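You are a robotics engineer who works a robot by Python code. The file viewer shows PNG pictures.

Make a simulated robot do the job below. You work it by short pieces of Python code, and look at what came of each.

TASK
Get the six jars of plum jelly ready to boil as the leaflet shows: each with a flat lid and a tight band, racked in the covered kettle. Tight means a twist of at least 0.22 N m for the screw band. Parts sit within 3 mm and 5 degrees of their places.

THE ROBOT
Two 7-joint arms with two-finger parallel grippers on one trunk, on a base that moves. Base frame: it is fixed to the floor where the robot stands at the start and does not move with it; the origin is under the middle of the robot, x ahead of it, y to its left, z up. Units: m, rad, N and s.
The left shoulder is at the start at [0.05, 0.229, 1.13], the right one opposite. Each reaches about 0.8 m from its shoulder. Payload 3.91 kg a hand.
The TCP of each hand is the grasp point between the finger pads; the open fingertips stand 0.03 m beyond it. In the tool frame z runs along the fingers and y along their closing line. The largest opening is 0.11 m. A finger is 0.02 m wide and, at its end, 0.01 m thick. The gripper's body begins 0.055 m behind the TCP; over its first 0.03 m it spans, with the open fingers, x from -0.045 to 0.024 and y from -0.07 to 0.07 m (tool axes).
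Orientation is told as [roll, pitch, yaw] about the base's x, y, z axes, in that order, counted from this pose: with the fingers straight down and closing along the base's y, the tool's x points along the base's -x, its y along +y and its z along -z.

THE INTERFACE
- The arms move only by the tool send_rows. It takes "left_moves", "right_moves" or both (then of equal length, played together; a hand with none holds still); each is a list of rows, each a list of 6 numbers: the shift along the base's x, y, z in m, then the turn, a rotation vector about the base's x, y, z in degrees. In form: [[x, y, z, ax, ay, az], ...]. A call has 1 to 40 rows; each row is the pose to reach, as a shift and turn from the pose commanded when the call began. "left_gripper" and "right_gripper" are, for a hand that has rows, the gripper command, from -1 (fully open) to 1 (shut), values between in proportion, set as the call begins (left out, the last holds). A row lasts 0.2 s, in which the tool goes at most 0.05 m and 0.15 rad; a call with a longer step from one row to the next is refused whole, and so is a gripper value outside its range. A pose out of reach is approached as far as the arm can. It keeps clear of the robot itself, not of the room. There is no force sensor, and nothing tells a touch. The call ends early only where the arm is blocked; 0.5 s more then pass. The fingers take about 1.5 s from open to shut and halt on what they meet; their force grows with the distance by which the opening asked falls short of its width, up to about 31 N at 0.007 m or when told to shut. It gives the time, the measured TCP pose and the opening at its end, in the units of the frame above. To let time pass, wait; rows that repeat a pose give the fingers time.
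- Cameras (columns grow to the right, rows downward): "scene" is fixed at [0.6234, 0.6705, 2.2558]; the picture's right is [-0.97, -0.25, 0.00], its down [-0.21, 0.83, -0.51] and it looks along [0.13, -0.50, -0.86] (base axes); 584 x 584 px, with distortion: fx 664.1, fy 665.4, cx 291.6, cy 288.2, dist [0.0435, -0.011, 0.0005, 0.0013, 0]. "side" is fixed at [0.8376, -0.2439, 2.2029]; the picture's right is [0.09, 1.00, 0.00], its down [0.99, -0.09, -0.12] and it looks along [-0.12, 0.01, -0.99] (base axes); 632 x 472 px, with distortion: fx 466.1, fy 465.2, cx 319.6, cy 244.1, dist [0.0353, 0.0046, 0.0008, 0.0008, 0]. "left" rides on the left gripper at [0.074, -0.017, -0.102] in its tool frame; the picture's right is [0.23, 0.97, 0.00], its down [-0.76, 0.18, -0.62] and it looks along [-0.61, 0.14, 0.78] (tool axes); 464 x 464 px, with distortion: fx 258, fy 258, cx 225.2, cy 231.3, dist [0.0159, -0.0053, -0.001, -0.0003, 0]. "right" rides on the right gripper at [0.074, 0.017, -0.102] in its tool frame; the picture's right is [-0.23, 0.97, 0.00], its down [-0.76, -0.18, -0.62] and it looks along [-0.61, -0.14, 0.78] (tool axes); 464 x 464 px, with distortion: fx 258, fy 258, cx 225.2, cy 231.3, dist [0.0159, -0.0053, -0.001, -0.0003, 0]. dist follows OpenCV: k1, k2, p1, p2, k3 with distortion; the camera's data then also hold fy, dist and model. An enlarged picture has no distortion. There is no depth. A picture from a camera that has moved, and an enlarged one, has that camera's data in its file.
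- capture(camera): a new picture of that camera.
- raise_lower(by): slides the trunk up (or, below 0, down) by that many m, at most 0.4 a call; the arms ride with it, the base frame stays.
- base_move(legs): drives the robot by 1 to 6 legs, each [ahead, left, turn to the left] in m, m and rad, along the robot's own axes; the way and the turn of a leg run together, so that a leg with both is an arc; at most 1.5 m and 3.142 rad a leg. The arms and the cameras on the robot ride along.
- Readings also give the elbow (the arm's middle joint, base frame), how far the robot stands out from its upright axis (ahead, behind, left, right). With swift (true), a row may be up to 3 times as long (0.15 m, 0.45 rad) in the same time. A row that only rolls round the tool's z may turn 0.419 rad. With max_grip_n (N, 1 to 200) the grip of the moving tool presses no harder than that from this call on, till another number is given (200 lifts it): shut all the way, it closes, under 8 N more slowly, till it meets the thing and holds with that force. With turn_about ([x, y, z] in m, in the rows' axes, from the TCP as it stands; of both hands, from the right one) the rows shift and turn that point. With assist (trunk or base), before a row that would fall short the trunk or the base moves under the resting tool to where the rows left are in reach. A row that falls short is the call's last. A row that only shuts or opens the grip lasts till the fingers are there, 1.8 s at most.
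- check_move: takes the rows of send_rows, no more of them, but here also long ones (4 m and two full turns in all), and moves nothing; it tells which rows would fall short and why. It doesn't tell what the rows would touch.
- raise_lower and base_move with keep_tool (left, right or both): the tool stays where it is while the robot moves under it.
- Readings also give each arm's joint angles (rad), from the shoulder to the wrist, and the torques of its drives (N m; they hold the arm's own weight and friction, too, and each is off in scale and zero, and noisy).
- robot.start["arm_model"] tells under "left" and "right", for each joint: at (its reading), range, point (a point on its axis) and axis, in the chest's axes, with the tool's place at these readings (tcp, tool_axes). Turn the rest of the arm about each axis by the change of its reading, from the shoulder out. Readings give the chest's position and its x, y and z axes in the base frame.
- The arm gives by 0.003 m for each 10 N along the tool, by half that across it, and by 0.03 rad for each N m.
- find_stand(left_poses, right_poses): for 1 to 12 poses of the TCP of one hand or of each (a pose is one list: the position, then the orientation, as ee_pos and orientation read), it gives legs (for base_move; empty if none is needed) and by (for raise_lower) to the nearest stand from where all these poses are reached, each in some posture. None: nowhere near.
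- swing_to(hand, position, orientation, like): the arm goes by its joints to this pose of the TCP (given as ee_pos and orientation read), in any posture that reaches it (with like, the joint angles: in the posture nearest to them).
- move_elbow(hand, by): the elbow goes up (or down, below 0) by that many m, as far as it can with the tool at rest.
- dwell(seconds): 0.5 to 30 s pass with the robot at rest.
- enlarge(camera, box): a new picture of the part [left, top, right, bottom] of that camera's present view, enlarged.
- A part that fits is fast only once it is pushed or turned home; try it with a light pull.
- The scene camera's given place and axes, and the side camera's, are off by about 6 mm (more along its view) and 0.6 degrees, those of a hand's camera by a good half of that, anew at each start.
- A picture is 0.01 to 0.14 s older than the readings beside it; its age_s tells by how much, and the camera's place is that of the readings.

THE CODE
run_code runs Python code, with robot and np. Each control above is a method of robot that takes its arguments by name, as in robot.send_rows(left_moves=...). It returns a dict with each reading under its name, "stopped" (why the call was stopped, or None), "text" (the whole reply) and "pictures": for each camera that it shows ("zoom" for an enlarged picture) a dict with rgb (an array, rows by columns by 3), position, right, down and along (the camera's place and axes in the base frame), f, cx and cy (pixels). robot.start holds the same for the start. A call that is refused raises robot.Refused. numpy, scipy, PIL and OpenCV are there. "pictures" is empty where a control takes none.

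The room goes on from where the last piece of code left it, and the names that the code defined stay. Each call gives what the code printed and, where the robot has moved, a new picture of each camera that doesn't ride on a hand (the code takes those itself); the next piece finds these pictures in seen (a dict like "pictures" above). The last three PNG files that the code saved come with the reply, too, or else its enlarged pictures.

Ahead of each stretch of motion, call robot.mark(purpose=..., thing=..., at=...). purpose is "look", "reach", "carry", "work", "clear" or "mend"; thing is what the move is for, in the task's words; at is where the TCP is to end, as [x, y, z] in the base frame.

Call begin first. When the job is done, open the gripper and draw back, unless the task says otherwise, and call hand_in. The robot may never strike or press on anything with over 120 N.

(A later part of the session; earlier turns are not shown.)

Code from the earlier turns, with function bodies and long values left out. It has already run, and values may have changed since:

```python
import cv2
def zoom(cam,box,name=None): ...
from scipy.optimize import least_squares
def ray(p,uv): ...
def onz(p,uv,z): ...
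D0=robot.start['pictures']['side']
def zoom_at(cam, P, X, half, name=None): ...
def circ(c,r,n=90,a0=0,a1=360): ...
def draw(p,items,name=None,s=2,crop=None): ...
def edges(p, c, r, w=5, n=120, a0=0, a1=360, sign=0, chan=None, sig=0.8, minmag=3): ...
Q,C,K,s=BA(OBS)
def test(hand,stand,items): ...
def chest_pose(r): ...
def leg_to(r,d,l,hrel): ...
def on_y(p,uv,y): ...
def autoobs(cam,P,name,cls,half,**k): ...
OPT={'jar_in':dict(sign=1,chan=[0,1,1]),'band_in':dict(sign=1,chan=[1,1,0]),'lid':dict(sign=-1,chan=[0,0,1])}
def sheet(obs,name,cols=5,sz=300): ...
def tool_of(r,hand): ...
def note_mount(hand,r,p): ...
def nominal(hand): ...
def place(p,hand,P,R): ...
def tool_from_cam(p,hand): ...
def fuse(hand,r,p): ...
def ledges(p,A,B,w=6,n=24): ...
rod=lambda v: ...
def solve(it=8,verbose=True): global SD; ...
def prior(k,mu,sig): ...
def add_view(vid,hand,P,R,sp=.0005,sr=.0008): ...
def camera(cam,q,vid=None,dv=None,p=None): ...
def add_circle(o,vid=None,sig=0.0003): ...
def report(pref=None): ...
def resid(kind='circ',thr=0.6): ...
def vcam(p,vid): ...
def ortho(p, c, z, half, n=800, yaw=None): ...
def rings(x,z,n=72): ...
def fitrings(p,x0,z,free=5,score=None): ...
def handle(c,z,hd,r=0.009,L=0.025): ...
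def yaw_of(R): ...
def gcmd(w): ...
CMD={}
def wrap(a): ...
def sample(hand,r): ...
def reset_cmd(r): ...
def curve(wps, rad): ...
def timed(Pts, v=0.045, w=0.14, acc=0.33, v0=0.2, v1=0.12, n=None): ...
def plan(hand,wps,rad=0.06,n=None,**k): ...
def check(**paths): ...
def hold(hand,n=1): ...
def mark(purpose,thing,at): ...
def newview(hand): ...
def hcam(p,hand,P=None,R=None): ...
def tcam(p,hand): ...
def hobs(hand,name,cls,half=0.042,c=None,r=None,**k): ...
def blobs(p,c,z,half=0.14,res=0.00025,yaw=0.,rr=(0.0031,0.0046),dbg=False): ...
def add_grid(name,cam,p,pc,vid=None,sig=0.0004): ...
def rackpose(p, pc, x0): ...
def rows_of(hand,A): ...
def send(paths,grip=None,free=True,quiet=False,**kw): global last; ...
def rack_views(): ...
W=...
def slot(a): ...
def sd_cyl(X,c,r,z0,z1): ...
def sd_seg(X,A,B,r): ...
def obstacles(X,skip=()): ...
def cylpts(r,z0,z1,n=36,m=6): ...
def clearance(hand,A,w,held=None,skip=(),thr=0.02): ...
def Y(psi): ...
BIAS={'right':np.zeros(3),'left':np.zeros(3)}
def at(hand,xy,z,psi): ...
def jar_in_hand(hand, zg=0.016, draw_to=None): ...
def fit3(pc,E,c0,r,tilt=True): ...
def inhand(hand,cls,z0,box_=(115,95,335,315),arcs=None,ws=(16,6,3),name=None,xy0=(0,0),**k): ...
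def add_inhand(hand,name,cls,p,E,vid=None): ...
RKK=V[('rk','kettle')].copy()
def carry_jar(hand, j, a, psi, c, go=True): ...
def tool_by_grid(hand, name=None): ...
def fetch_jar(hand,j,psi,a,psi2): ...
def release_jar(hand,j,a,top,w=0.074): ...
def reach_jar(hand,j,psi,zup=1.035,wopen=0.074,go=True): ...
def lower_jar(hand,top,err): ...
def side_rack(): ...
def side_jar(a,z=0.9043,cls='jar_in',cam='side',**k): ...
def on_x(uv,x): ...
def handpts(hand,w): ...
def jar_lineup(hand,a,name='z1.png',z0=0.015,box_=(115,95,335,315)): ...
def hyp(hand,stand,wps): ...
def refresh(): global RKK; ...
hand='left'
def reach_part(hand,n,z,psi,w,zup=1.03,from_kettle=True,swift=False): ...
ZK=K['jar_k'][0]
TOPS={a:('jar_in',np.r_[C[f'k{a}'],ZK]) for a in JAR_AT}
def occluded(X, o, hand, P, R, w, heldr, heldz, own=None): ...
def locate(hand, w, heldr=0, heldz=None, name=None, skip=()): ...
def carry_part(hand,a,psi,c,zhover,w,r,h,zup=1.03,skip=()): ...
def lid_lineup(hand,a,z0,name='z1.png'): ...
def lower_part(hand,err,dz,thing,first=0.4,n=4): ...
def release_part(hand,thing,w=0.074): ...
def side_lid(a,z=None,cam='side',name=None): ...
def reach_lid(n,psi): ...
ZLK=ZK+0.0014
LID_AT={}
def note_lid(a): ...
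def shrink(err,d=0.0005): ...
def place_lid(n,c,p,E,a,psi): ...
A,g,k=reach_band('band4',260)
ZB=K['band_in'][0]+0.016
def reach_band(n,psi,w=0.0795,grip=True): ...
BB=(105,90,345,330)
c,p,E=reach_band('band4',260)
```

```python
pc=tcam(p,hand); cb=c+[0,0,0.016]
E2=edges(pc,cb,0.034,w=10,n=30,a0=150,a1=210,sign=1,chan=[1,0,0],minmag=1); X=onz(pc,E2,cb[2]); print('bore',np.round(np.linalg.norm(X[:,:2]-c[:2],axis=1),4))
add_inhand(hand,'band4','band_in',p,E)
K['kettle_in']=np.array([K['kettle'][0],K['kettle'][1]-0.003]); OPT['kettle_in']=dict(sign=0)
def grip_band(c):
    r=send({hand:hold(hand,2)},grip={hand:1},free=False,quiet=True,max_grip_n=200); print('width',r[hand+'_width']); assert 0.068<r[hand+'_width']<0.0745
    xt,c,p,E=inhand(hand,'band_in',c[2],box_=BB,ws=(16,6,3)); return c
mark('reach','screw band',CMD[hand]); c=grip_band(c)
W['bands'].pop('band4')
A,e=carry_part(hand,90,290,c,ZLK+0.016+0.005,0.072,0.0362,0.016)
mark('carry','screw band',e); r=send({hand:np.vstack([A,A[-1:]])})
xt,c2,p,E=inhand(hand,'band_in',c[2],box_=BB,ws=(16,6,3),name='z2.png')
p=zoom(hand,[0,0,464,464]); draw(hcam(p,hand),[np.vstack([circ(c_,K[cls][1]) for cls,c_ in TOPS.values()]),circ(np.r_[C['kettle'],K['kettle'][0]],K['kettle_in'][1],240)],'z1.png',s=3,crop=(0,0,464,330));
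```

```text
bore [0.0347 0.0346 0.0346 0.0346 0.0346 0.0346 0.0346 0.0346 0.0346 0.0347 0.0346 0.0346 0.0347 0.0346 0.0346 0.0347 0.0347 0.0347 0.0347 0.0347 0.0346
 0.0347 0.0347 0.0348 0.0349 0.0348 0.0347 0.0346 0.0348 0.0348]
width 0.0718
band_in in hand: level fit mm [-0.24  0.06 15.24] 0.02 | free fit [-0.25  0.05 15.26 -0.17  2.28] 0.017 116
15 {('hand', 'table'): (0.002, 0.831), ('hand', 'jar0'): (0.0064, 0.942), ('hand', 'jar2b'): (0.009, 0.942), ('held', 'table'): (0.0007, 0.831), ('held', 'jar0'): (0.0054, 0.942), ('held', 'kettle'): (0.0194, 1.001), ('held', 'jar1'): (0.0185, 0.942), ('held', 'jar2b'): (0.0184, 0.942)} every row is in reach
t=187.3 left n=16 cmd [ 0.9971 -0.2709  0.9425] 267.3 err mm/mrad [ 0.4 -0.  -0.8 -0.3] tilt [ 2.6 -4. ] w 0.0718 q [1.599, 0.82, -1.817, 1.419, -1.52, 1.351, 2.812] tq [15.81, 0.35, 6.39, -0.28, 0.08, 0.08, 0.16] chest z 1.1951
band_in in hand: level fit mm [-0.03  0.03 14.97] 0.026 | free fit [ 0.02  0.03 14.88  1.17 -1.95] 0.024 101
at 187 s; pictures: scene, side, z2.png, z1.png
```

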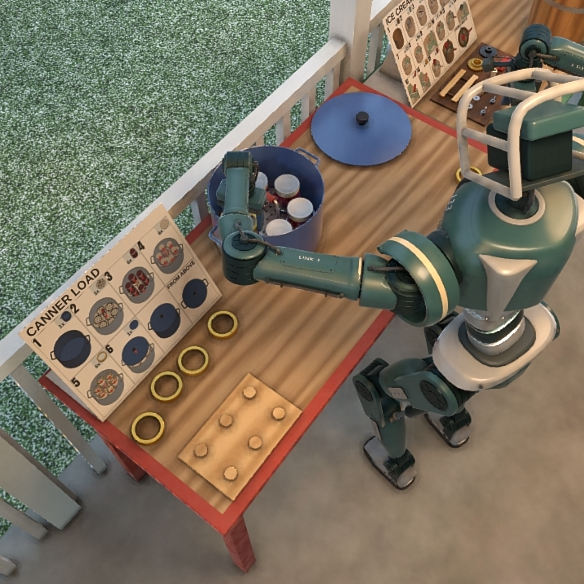

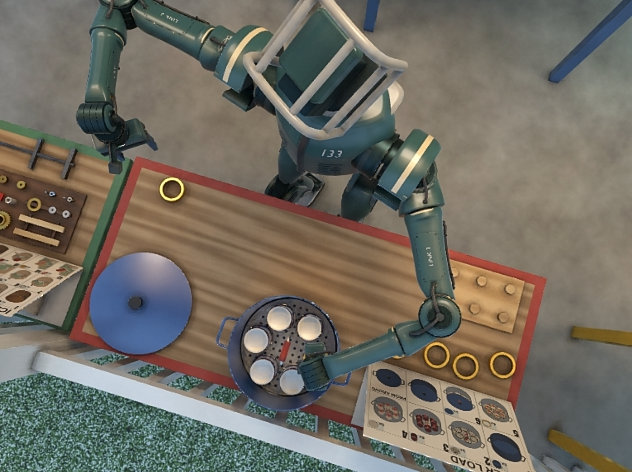

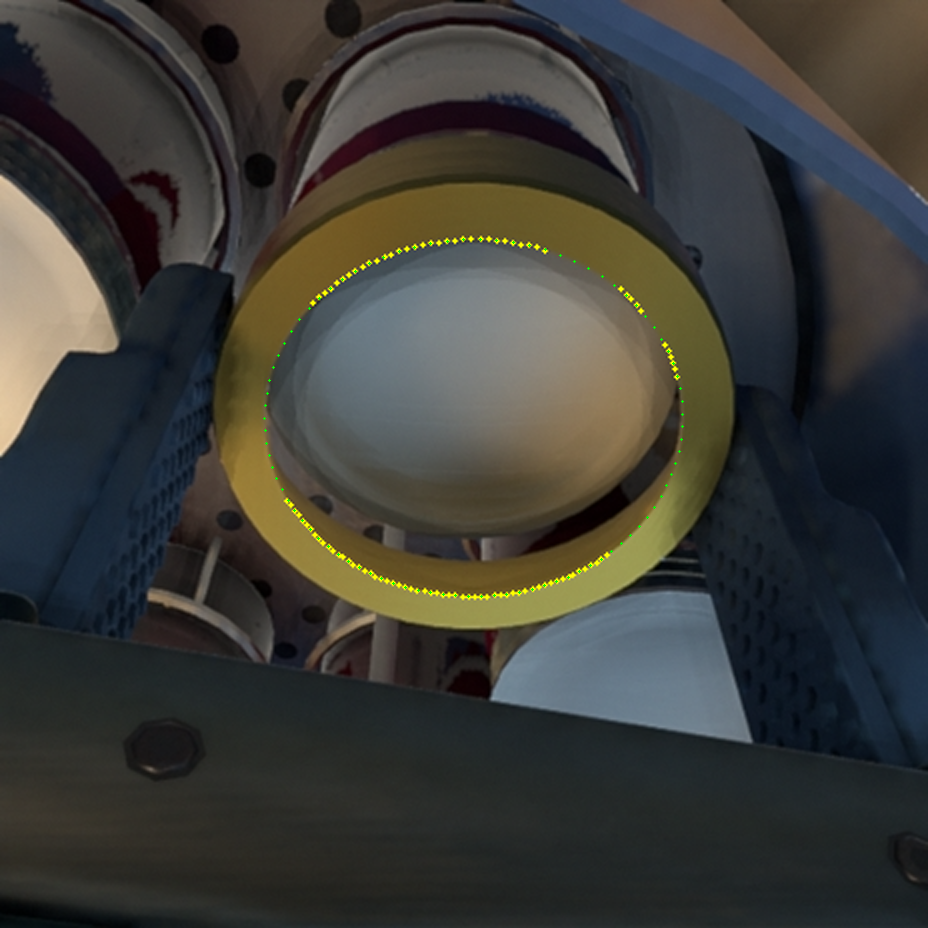

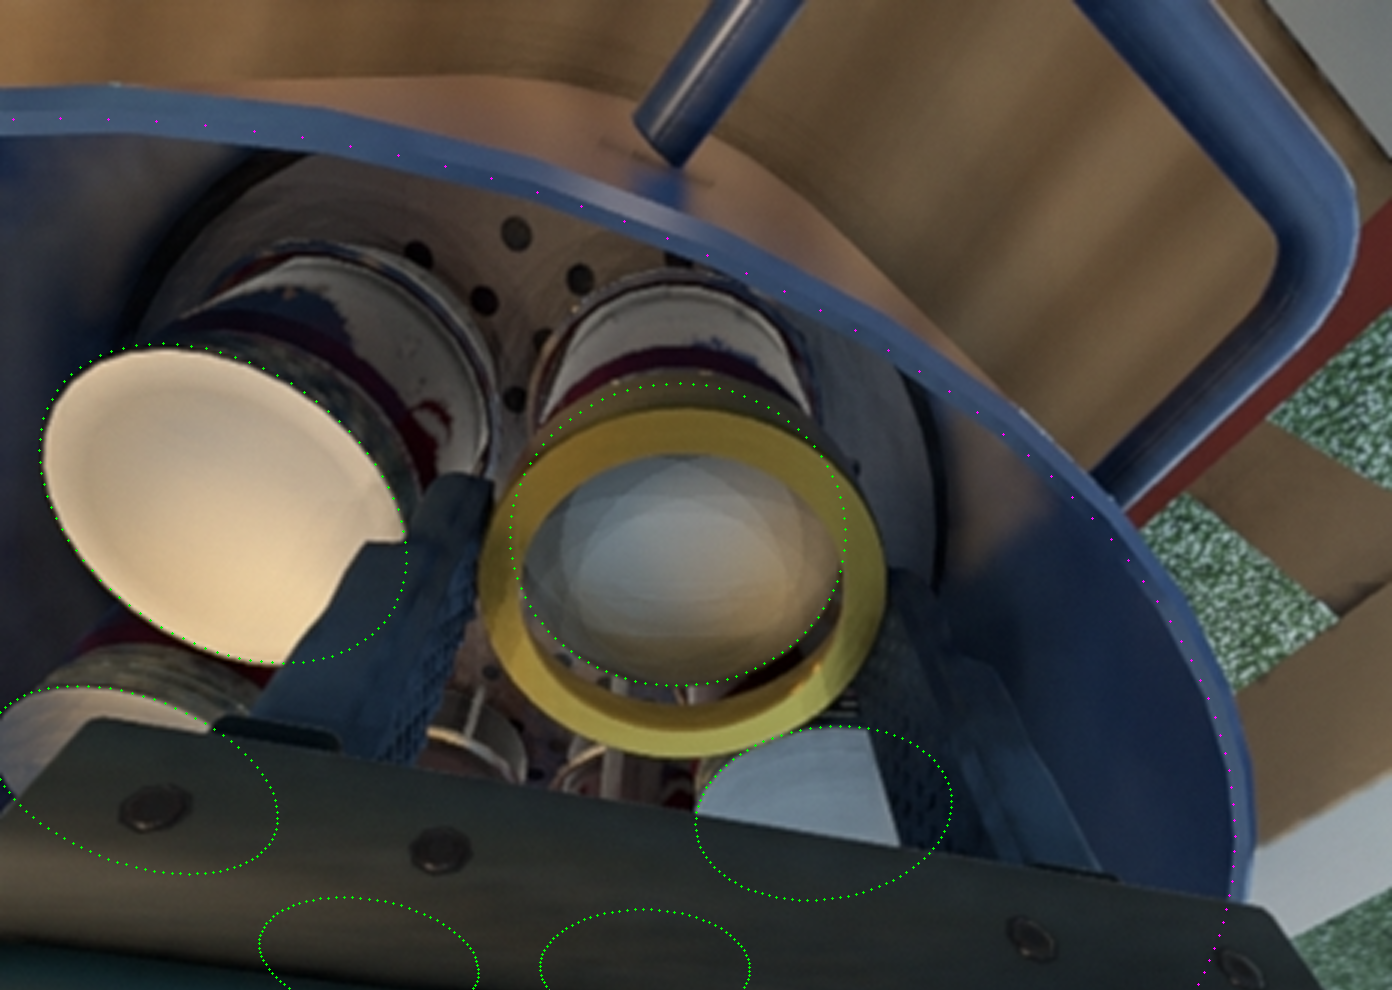

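```python
YEL=dict(sign=1,chan=[1,1,-2])
def band_lineup(hand,a,c0,name='z1.png',w=0.072):
    xt,c,p,E=inhand(hand,'band_in',c0[2],box_=BB,ws=(14,5,3),xy0=c0[:2],arcs=[(-75,75),(105,255)],name='z2.png' if name else None,**YEL)
    P,R=locate(hand,w,0.0364,[c[:2],c[2],c[2]+0.008,c[2]+0.016],name,skip=(a,)); top=P+R@c
    err=top[:2]-(C[f'k{a}']+LID_AT[a][:2])/2
    print('band top',top,'above rim mm',round((top[2]-ZK)*1000,2),'off mm',np.round(err*1000,2),'bias',np.round((P-CMD[hand][:3])*1000,2)); return top,err,c
top,err,c2=band_lineup(hand,90,c)
```

```text
band_in in hand: level fit mm [-0.08  0.03 15.14] 0.034 | free fit [-0.18  0.06 15.35 -4.52  0.45] 0.048 148
locate {150: 67, 30: 6} corr [-0.07  1.28  0.71  0.   -0.05 -0.18] sd [0.15 0.16 0.21] med res mm 0.04
band top [ 0.9975 -0.2696  0.9272] above rim mm 22.36 off mm [0.71 1.29] bias [ 0.33  1.25 -0.14]
at 187 s; pictures: z2.png, z1.png
```

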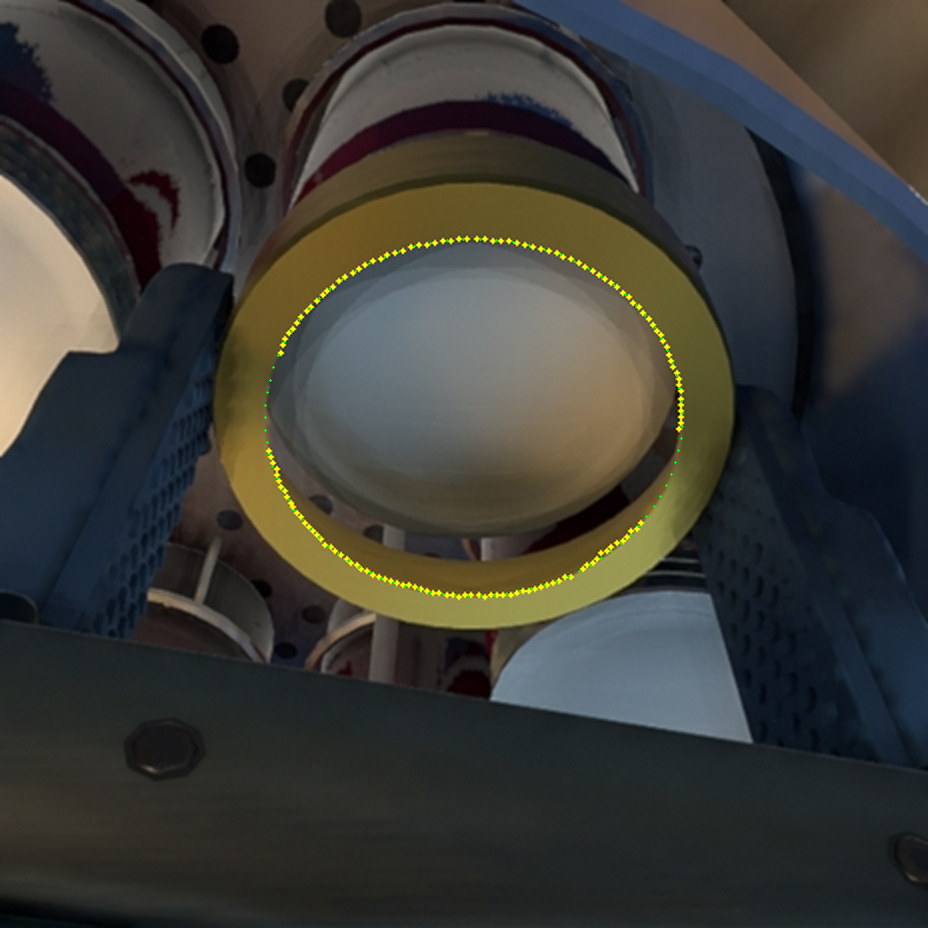

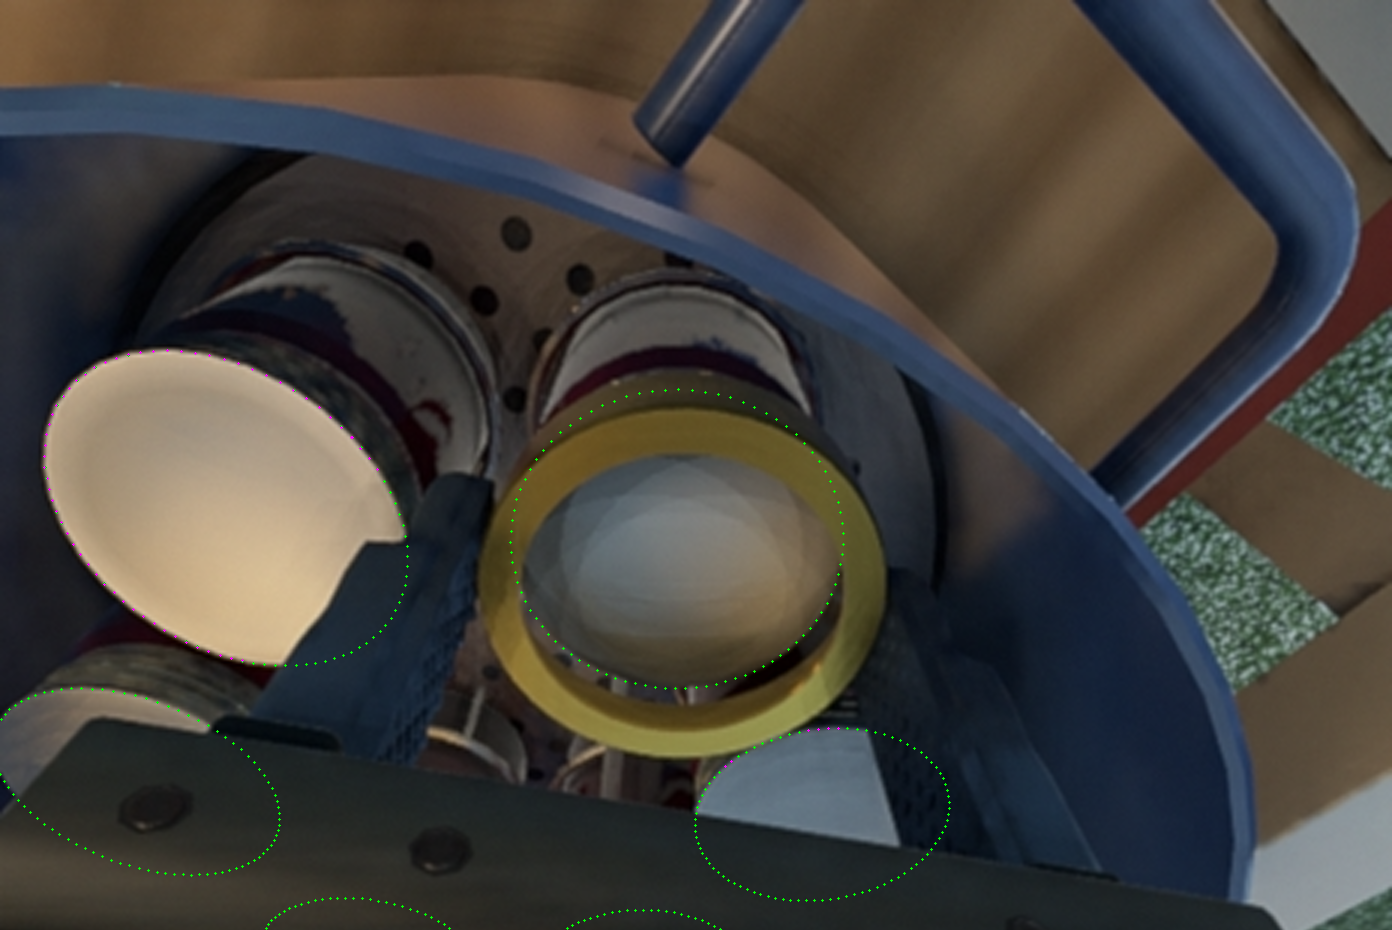

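```python
lower_part(hand,shrink(err,0.0003),-0.010,'screw band',n=6,first=0.17)
top,err,c2=band_lineup(hand,90,c2)
```

```text
t=188.8 left n=6 cmd [ 0.9965 -0.2719  0.9325] 267.3 err mm/mrad [ 0.  -1.5 -0.6 -0.5] tilt [ 2.5 -3.9] w 0.0718 q [1.581, 0.812, -1.82, 1.412, -1.529, 1.333, 2.815] tq [14.88, 0.34, 6.38, -0.27, 0.08, 0.01, 0.08] chest z 1.1951
band_in in hand: level fit mm [-0.84  0.19 17.36] 0.092 | free fit [-0.15  0.02 15.98 24.06 -7.5 ] 0.043 150
locate {150: 66, 30: 10} corr [-0.38  1.97  0.67  0.04 -0.07 -0.1 ] sd [0.14 0.15 0.17] med res mm 0.045
band top [ 0.9964 -0.2722  0.9152] above rim mm 10.34 off mm [-0.43 -1.3 ] bias [-0.38  0.46  0.07]
at 189 s; pictures: scene, side, z2.png, z1.png
```

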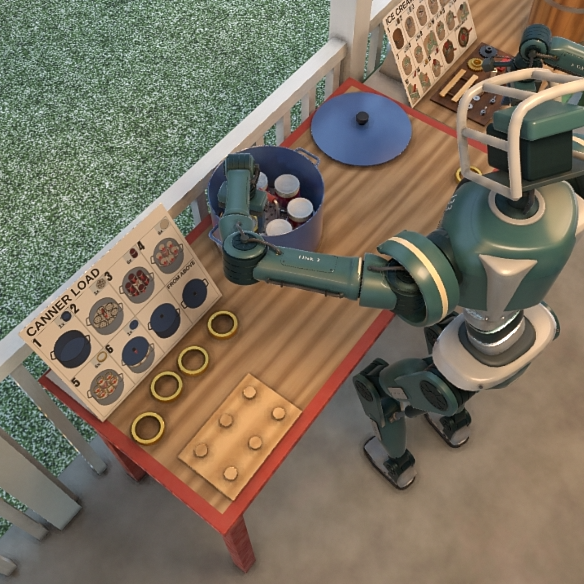

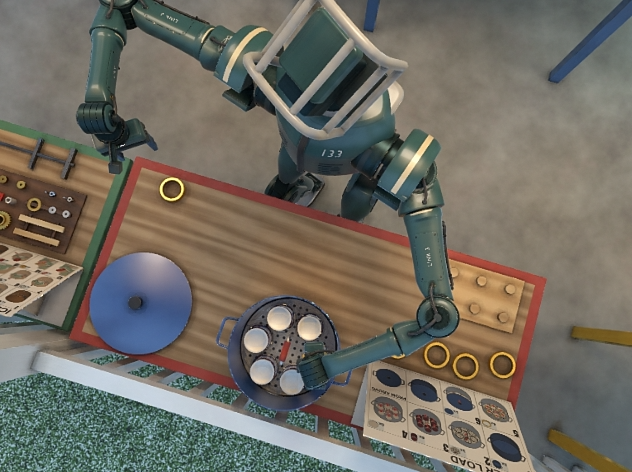

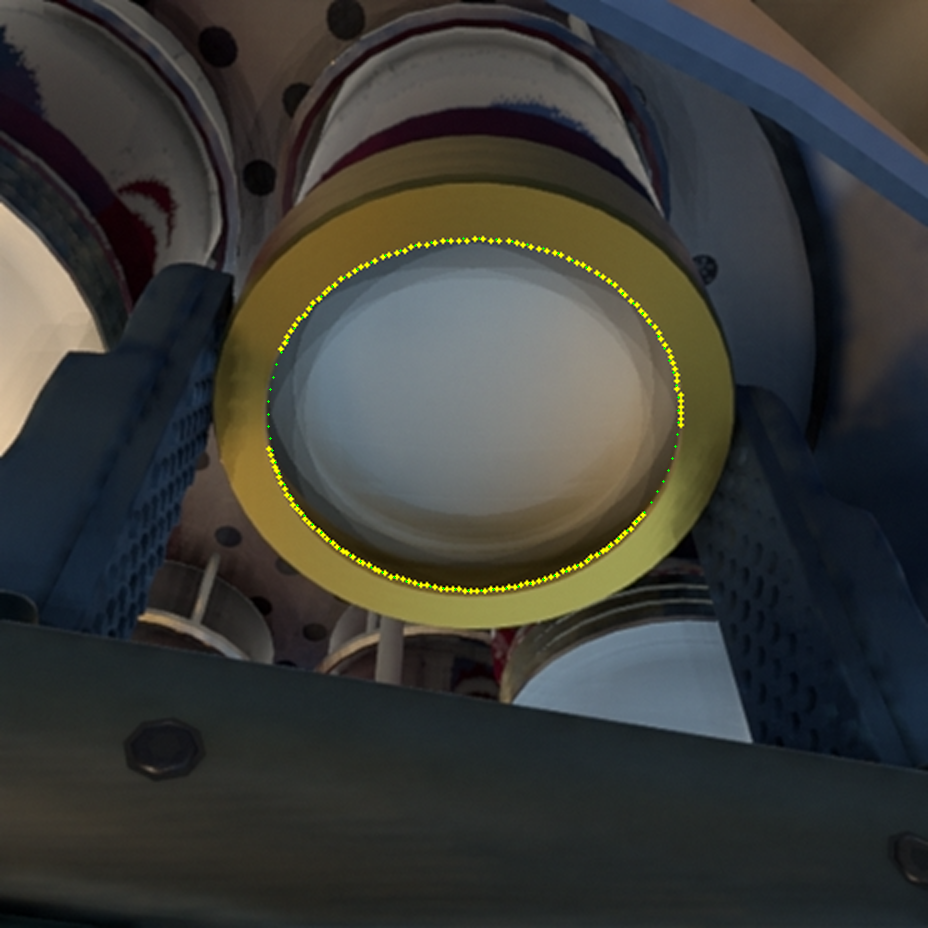

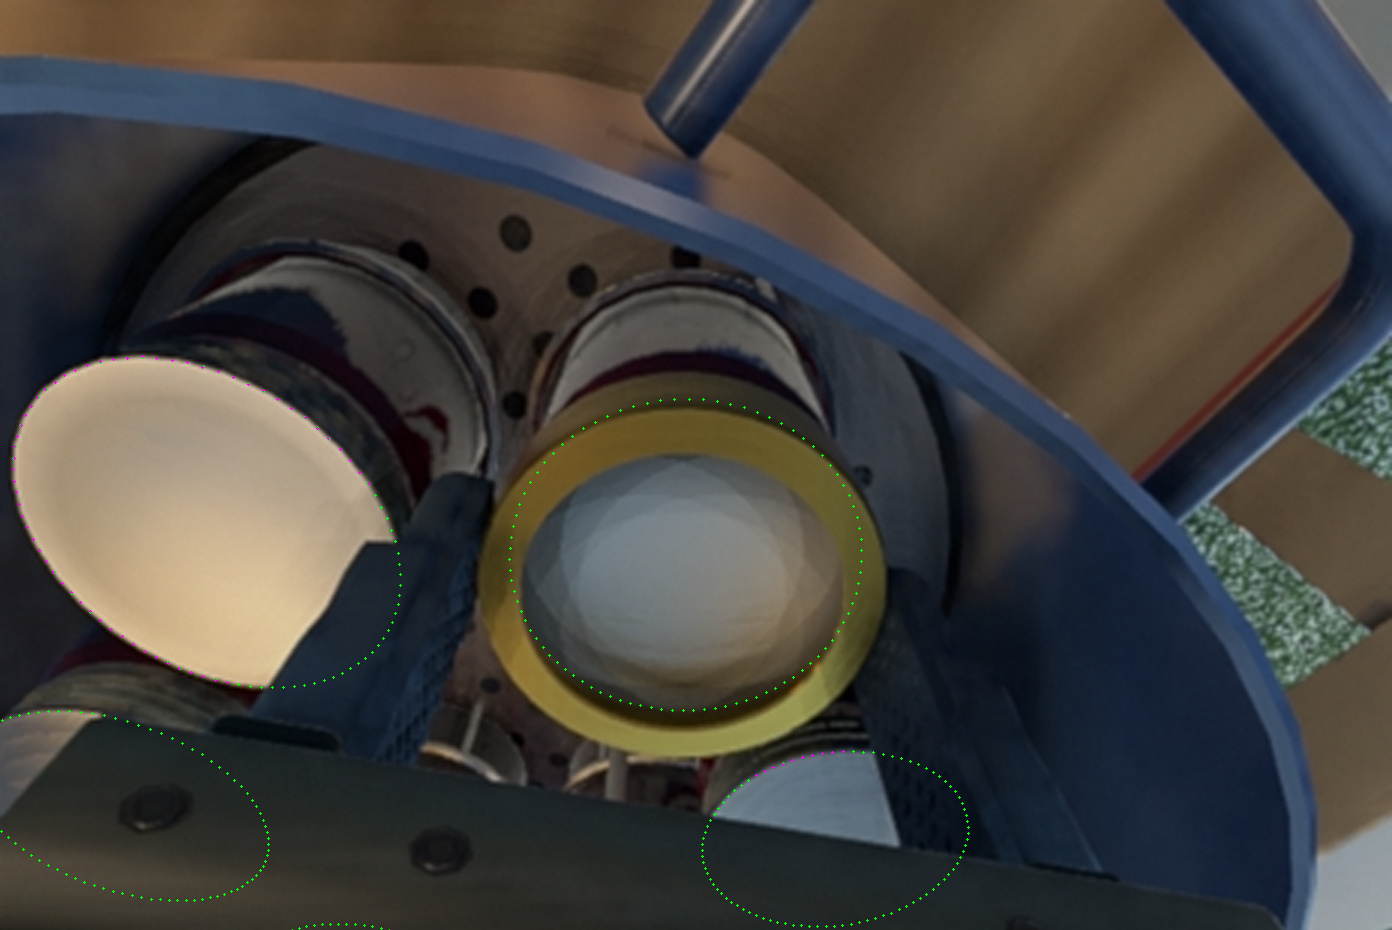

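```python
def band_inhand(hand,c0,name=None):
    p=zoom(hand,list(BB)); pc=tcam(p,hand); c=np.array(c0,float); r=K['band_in'][1]
    for w in (14,5,3):
        E=np.vstack([edges(pc,c,r,w=w,n=70,a0=-70,a1=70,**YEL),edges(pc,c,r,w=w,n=60,a0=120,a1=240,sign=1,chan=[1,1,0])])
        x,e=fit3(pc,E,c,r,tilt=False); c=x[:3]
    xt,et=fit3(pc,E,c,r); print('band in hand mm',np.round(c*1000,2),round(e*1000,3),'| free',np.round(xt*1000,2),round(et*1000,3),len(E))
    if name:
        q=dict(pc); im=pc['rgb'].copy()
        for e_ in E: cv2.circle(im,(int(round(e_[0])),int(round(e_[1]))),1,(255,0,0),-1)
        q['rgb']=im; draw(q,[circ(c,r)],name)
    return xt,c
def band_lineup(hand,a,c0,name='z1.png',w=0.072):
    xt,c=band_inhand(hand,c0,'z2.png' if name else None)
    P,R=locate(hand,w,0.0364,[c[:2],c[2],c[2]+0.008,c[2]+0.016],name,skip=(a,)); top=P+R@c
    err=top[:2]-(C[f'k{a}']+LID_AT[a][:2])/2
    print('band top',top,'above rim mm',round((top[2]-ZK)*1000,2),'off mm',np.round(err*1000,2),'bias',np.round((P-CMD[hand][:3])*1000,2)); return top,err,c
lower_part(hand,np.array([-0.0001,-0.0002]),-0.008,'screw band',n=5,first=0.2)
top,err,c2=band_lineup(hand,90,c)
```

```text
t=189.9 left n=5 cmd [ 0.9966 -0.2717  0.9245] 267.3 err mm/mrad [-0.3 -0.5  2.7  0.5] tilt [ 0.8 -0.8] w 0.0718 q [1.571, 0.808, -1.82, 1.403, -1.529, 1.325, 2.81] tq [10.86, -0.02, 4.3, 0.49, -0.08, -0.36, 0.22] chest z 1.1953
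band in hand mm [ 0.11  0.   15.01] 0.028 | free [ 0.06  0.03 15.13 -1.2   1.9 ] 0.028 104
locate {150: 51, 30: 7} corr [ 0.09  0.92  1.35  0.03 -0.21 -0.16] sd [0.17 0.17 0.2 ] med res mm 0.029
band top [ 0.9965 -0.2711  0.9135] above rim mm 8.67 off mm [-0.32 -0.2 ] bias [-0.17  0.43  4.05]
at 190 s; pictures: scene, side, z2.png, z1.png
```

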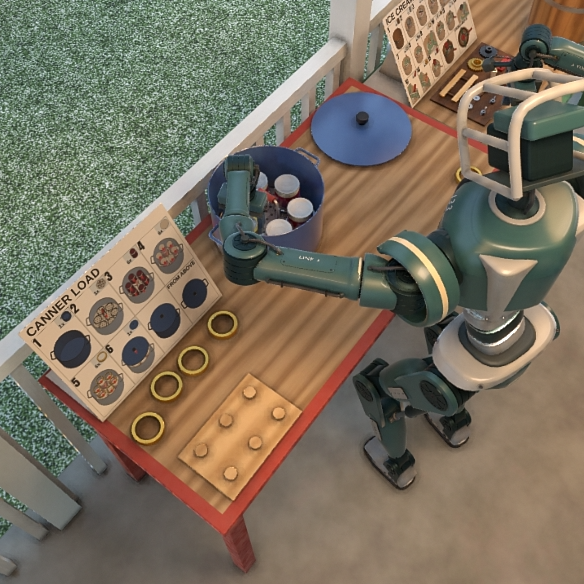

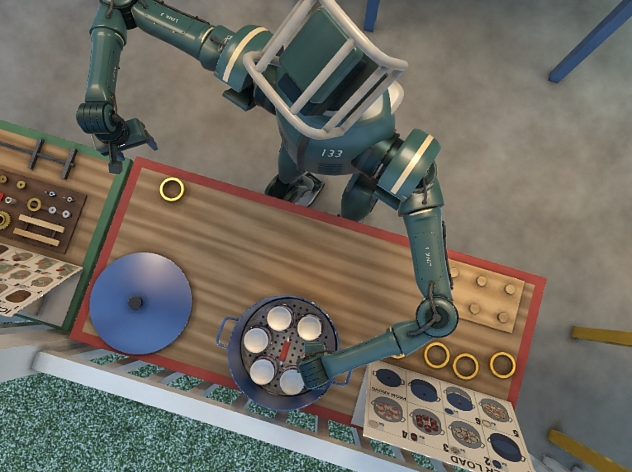

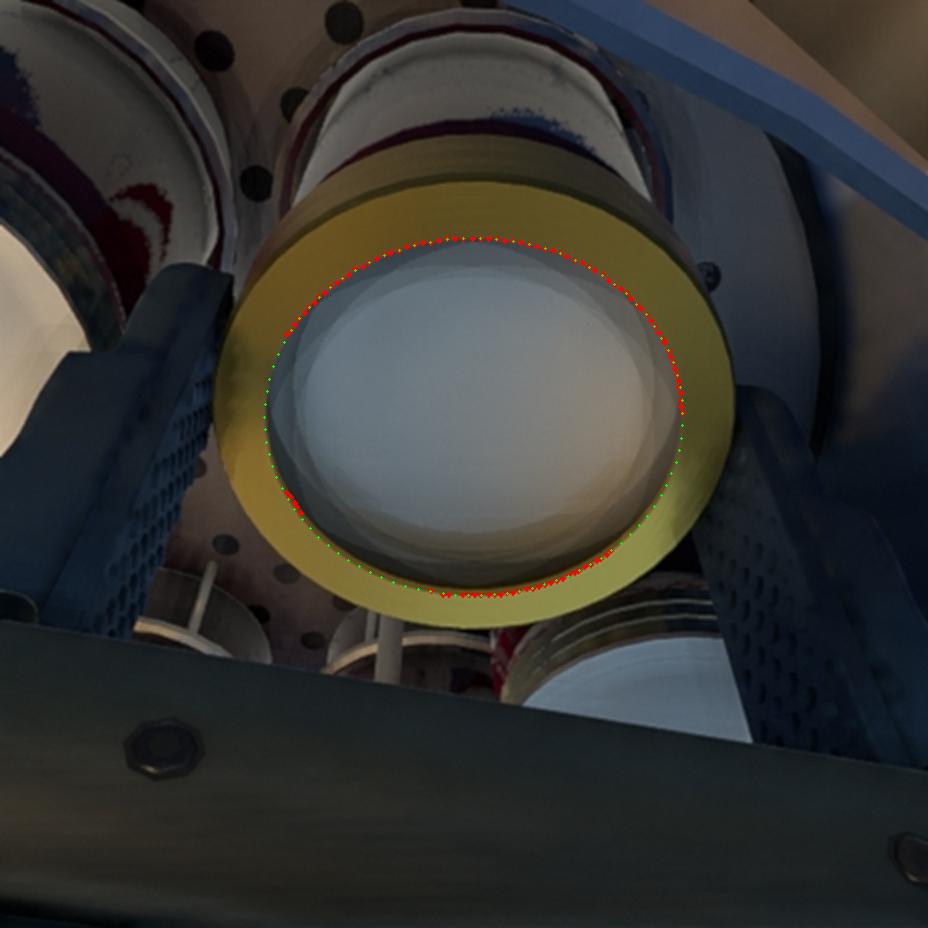

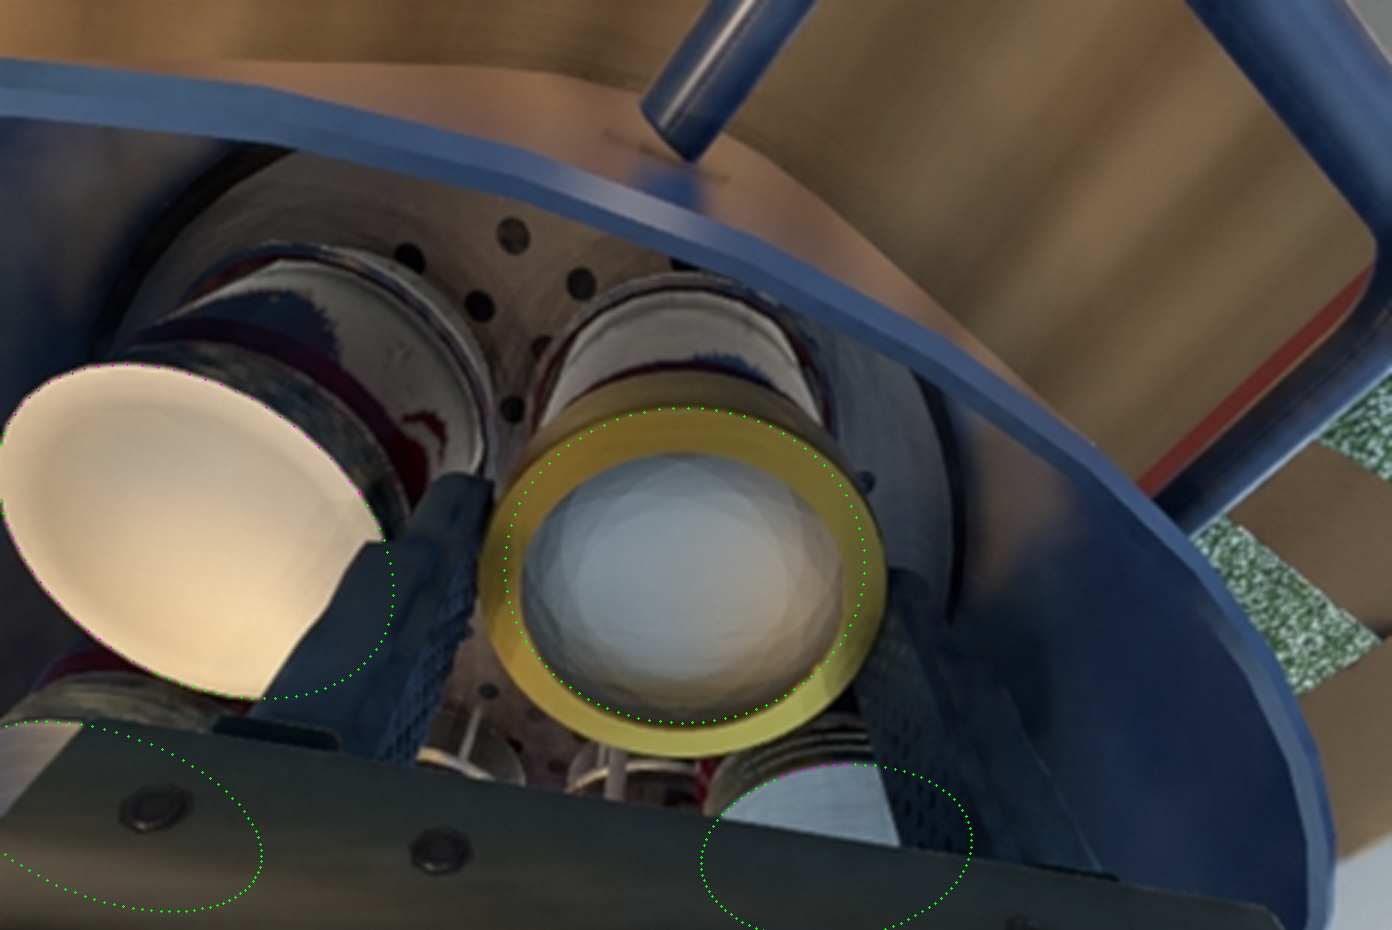

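```python
def turn(hand,deg,dz=0.,step=0.14,dxy=(0,0),thing='screw band'):
    s0=CMD[hand].copy(); e=s0+[dxy[0],dxy[1],dz,-np.radians(deg)]
    A=timed(curve([s0,e],0.01),w=step,acc=0.4,v0=0.3,v1=0.3); ck=check(**{hand:A})
    if 'every row' not in ck: print(ck); raise RuntimeError('reach')
    mark('work',thing,e); return send({hand:A},free=False)
turn(hand,90,-0.001)
top,err,c2=band_lineup(hand,90,c2)
```

```text
t=192.8 left n=13 cmd [ 0.9966 -0.2717  0.9235] 177.3 err mm/mrad [-1.2 -0.3  3.6  4.3] tilt [ 0.8 -0.8] w 0.0718 q [1.557, 0.813, -1.799, 1.408, -1.541, 1.333, 1.246] tq [11.78, 1.43, 4.9, 0.36, -0.12, 0.0, 0.02] chest z 1.1938
band in hand mm [ 0.17  0.02 14.98] 0.023 | free [ 0.16  0.01 15.01 -0.35  1.03] 0.02 130
locate {330: 20, 30: 98} corr [ 0.45  0.18  0.09  0.05  0.02 -0.01] sd [0.11 0.12 0.2 ] med res mm 0.043
band top [ 0.9961 -0.2718  0.9122] above rim mm 7.39 off mm [-0.69 -0.89] bias [-0.7  -0.13  3.73]
at 193 s; pictures: scene, side, z2.png, z1.png
```

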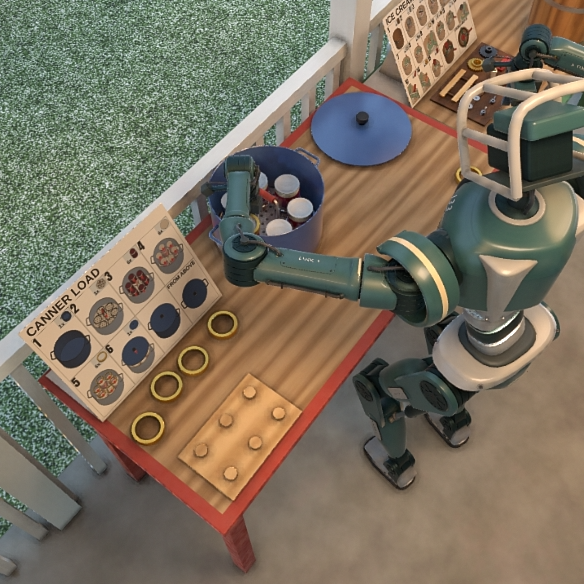

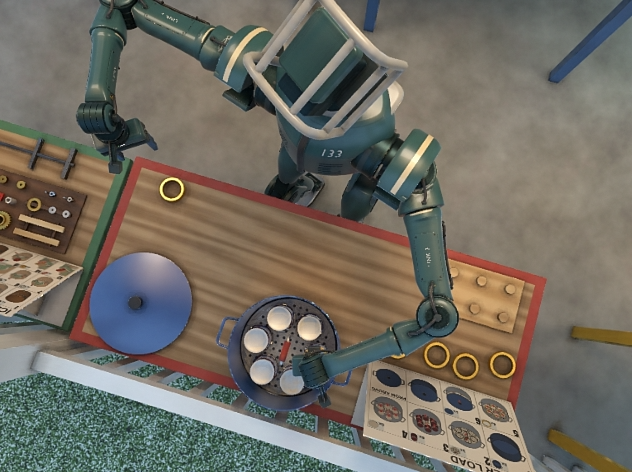

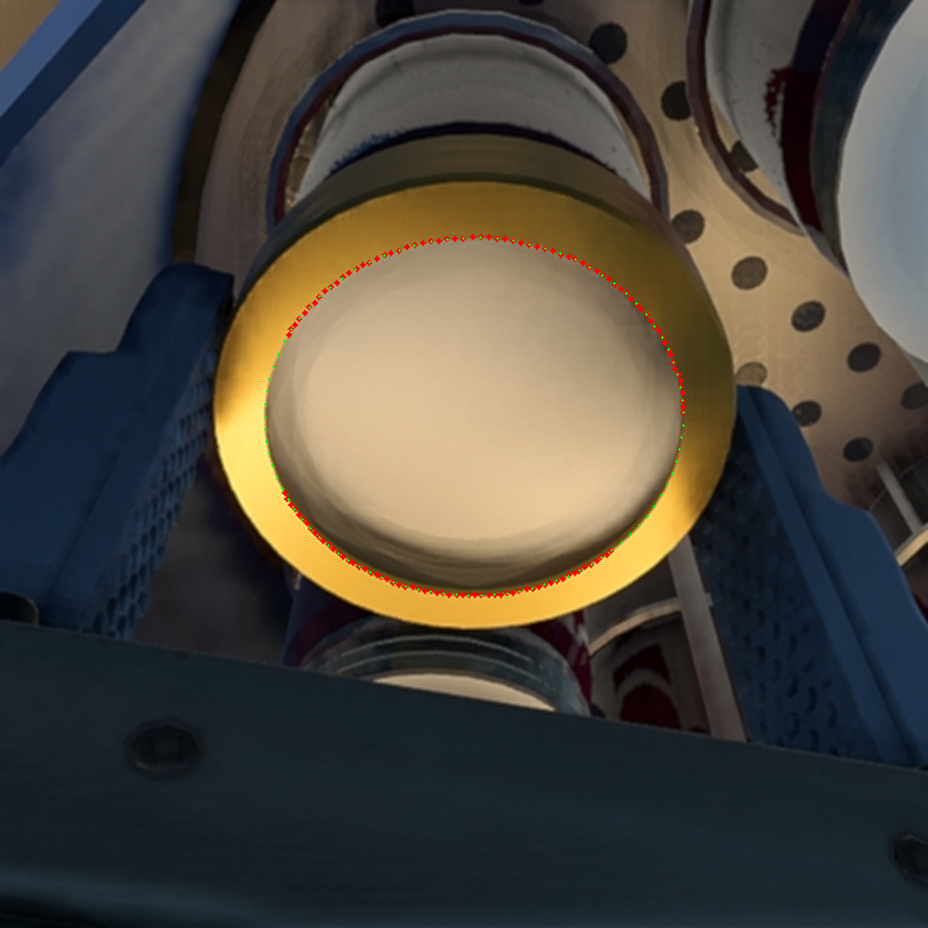

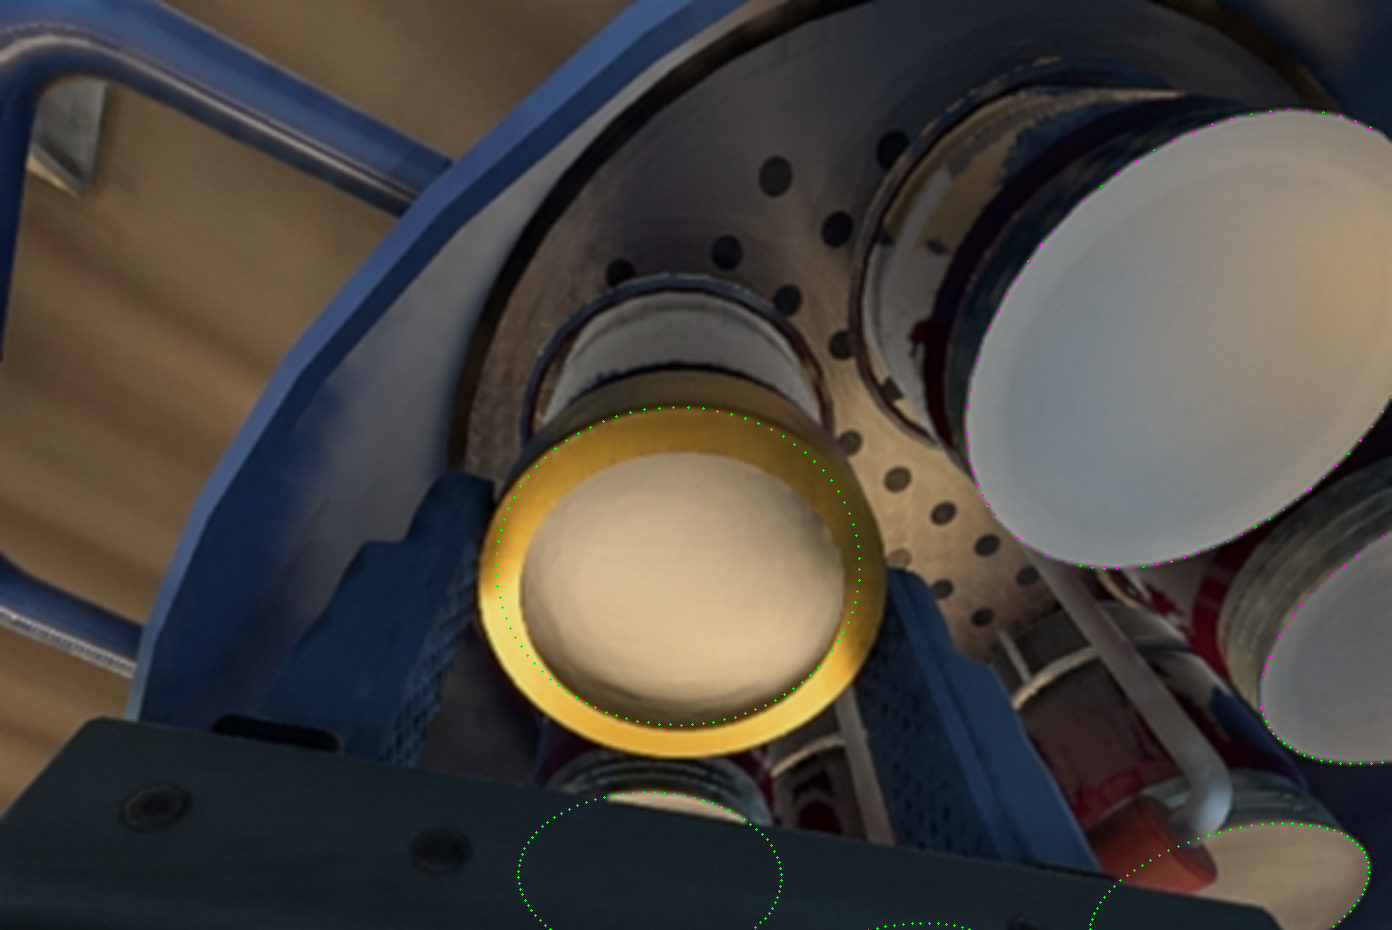

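```python
turn(hand,120,-0.0025,dxy=(0.0003,0.0003))
top,err,c2=band_lineup(hand,90,c2,name=None)
```

```text
t=196.6 left n=17 cmd [ 0.9969 -0.2714  0.921 ] 57.3 err mm/mrad [-1.  -0.5  4.   6.3] tilt [-2.8 -0.3] w 0.0718 q [1.562, 0.81, -1.81, 1.403, -1.534, 1.325, -0.852] tq [11.03, 0.46, 4.33, 0.01, 0.07, -0.27, 0.07] chest z 1.194
band in hand mm [-0.5   0.2  16.84] 0.044 | free [-0.13  0.08 16.08 13.73  2.07] 0.03 130
locate {30: 89, 150: 97} corr [ 0.32 -0.23  0.48 -0.01 -0.4  -1.18] sd [0.06 0.06 0.1 ] med res mm 0.042
band top [ 0.9964 -0.2717  0.9086] above rim mm 3.8 off mm [-0.43 -0.74] bias [-0.66 -0.77  4.5 ]
at 197 s; pictures: scene, side, 596_zoom.png, 597_zoom.png, 598_zoom.png
```

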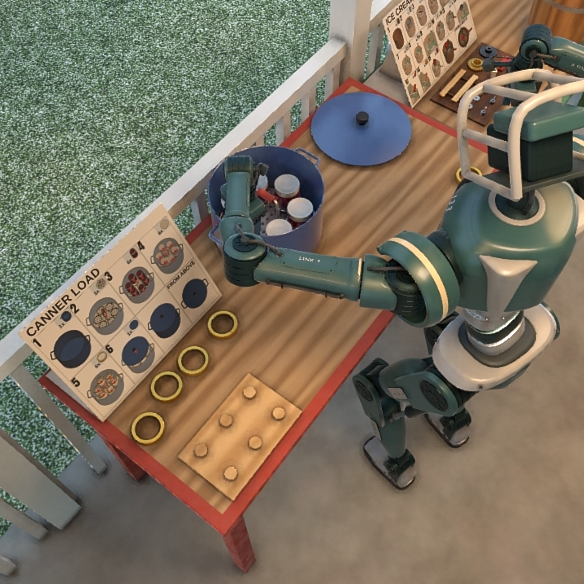

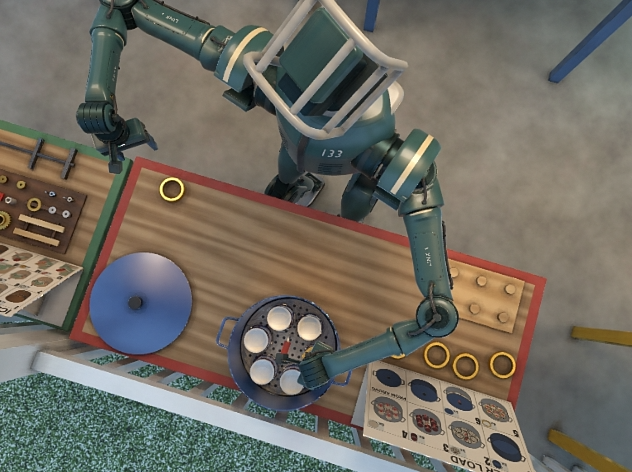

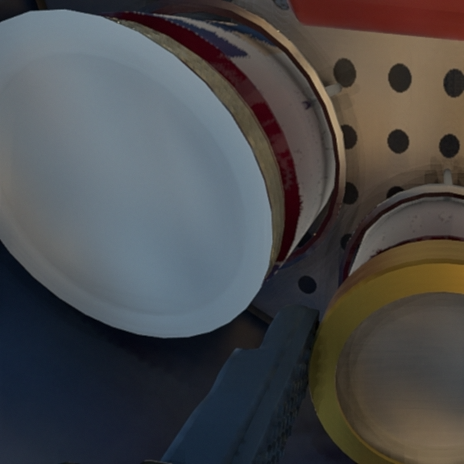

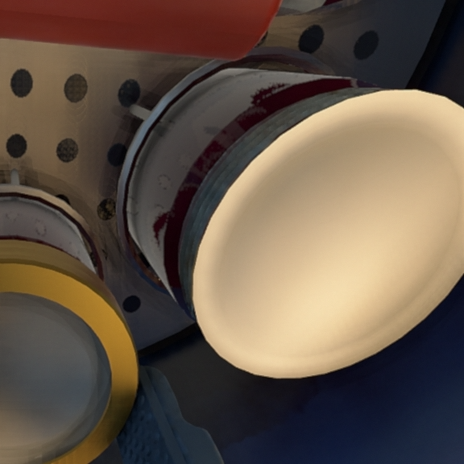

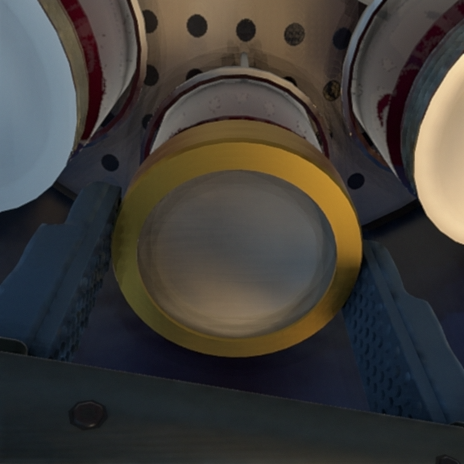

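```python
p=zoom(hand,list(BB)); pc=tcam(p,hand); c_=np.array([0.00015,0.0,0.015])
E=edges(pc,c_,0.0362,w=5,n=40,a0=125,a1=235,sign=-1,chan=[1,1,-2]); X=onz(pc,E,0.015); RO=np.median(np.linalg.norm(X[:,:2]-c_[:2],axis=1)); print('outer',RO)
E=edges(pc,c_,K['band_in'][1],w=5,n=40,a0=-70,a1=70,**YEL); X=onz(pc,E,0.015); print('inner',np.median(np.linalg.norm(X[:,:2]-c_[:2],axis=1)))
def band_inhand(hand,c0,name=None):
    p=zoom(hand,list(BB)); pc=tcam(p,hand); c=np.array(c0,float); r=K['band_in'][1]; o=pc['position']
    for w in (14,5,3):
        E1=edges(pc,c,r,w=w,n=75,a0=-75,a1=75,**YEL); E2=edges(pc,c,RO,w=w,n=60,a0=122,a1=238,sign=-1,chan=[1,1,-2]); E=np.vstack([E1,E2]); rr=np.r_[np.full(len(E1),r),np.full(len(E2),RO)]; v=ray(pc,E)
        def f(q):
            n=np.r_[q[3:5],1.] if len(q)>3 else np.array([0,0,1.]); X=o+v*(((q[:3]-o)@n)/(v@n))[:,None]; return np.linalg.norm(X-q[:3],axis=1)-rr
        s_=least_squares(f,c,loss='cauchy',f_scale=.0001,x_scale=.001); c=s_.x
    s2=least_squares(f,np.r_[c,0,0],loss='cauchy',f_scale=.0001,x_scale=[.001]*3+[.01]*2)
    print('band in hand mm',np.round(c*1000,2),round(np.median(np.abs(s_.fun))*1000,3),'| free',np.round(s2.x*1000,2),len(E1),len(E2))
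    if name:
        q=dict(pc); im=pc['rgb'].copy()
        for e_ in E: cv2.circle(im,(int(round(e_[0])),int(round(e_[1]))),1,(255,0,0),-1)
        q['rgb']=im; draw(q,[circ(c,r)],name)
    return s2.x,c
xt,c2=band_inhand(hand,c_)
turn(hand,115,-0.0017)
top,err,c2=band_lineup(hand,90,c2)
```

```text
outer 0.03590790620547804
inner 0.028788704088258385
band in hand mm [ 0.08 -0.02 15.07] 0.036 | free [-0.04  0.02 15.34 -4.03  3.29] 75 60
t=200.1 left n=16 cmd [ 0.9969 -0.2714  0.9193] -57.7 err mm/mrad [ 0.3 -1.9  4.3  3.8] tilt [-0.1  2.3] w 0.0718 q [1.532, 0.806, -1.775, 1.393, -1.553, 1.339, -2.862] tq [10.31, 1.2, 3.68, 0.3, -0.36, -0.35, 0.01] chest z 1.1952
band in hand mm [ 0.28 -0.01 14.84] 0.039 | free [ 0.14  0.03 15.16 -4.86  3.28] 75 60
locate {210: 4, 150: 80} corr [-1.1   1.2   0.42 -0.03  0.   -0.1 ] sd [0.07 0.19 0.29] med res mm 0.04
band top [ 0.9959 -0.2718  0.9092] above rim mm 4.33 off mm [-0.91 -0.88] bias [-0.84 -0.66  4.73]
at 200 s; pictures: scene, side, z2.png, z1.png
```

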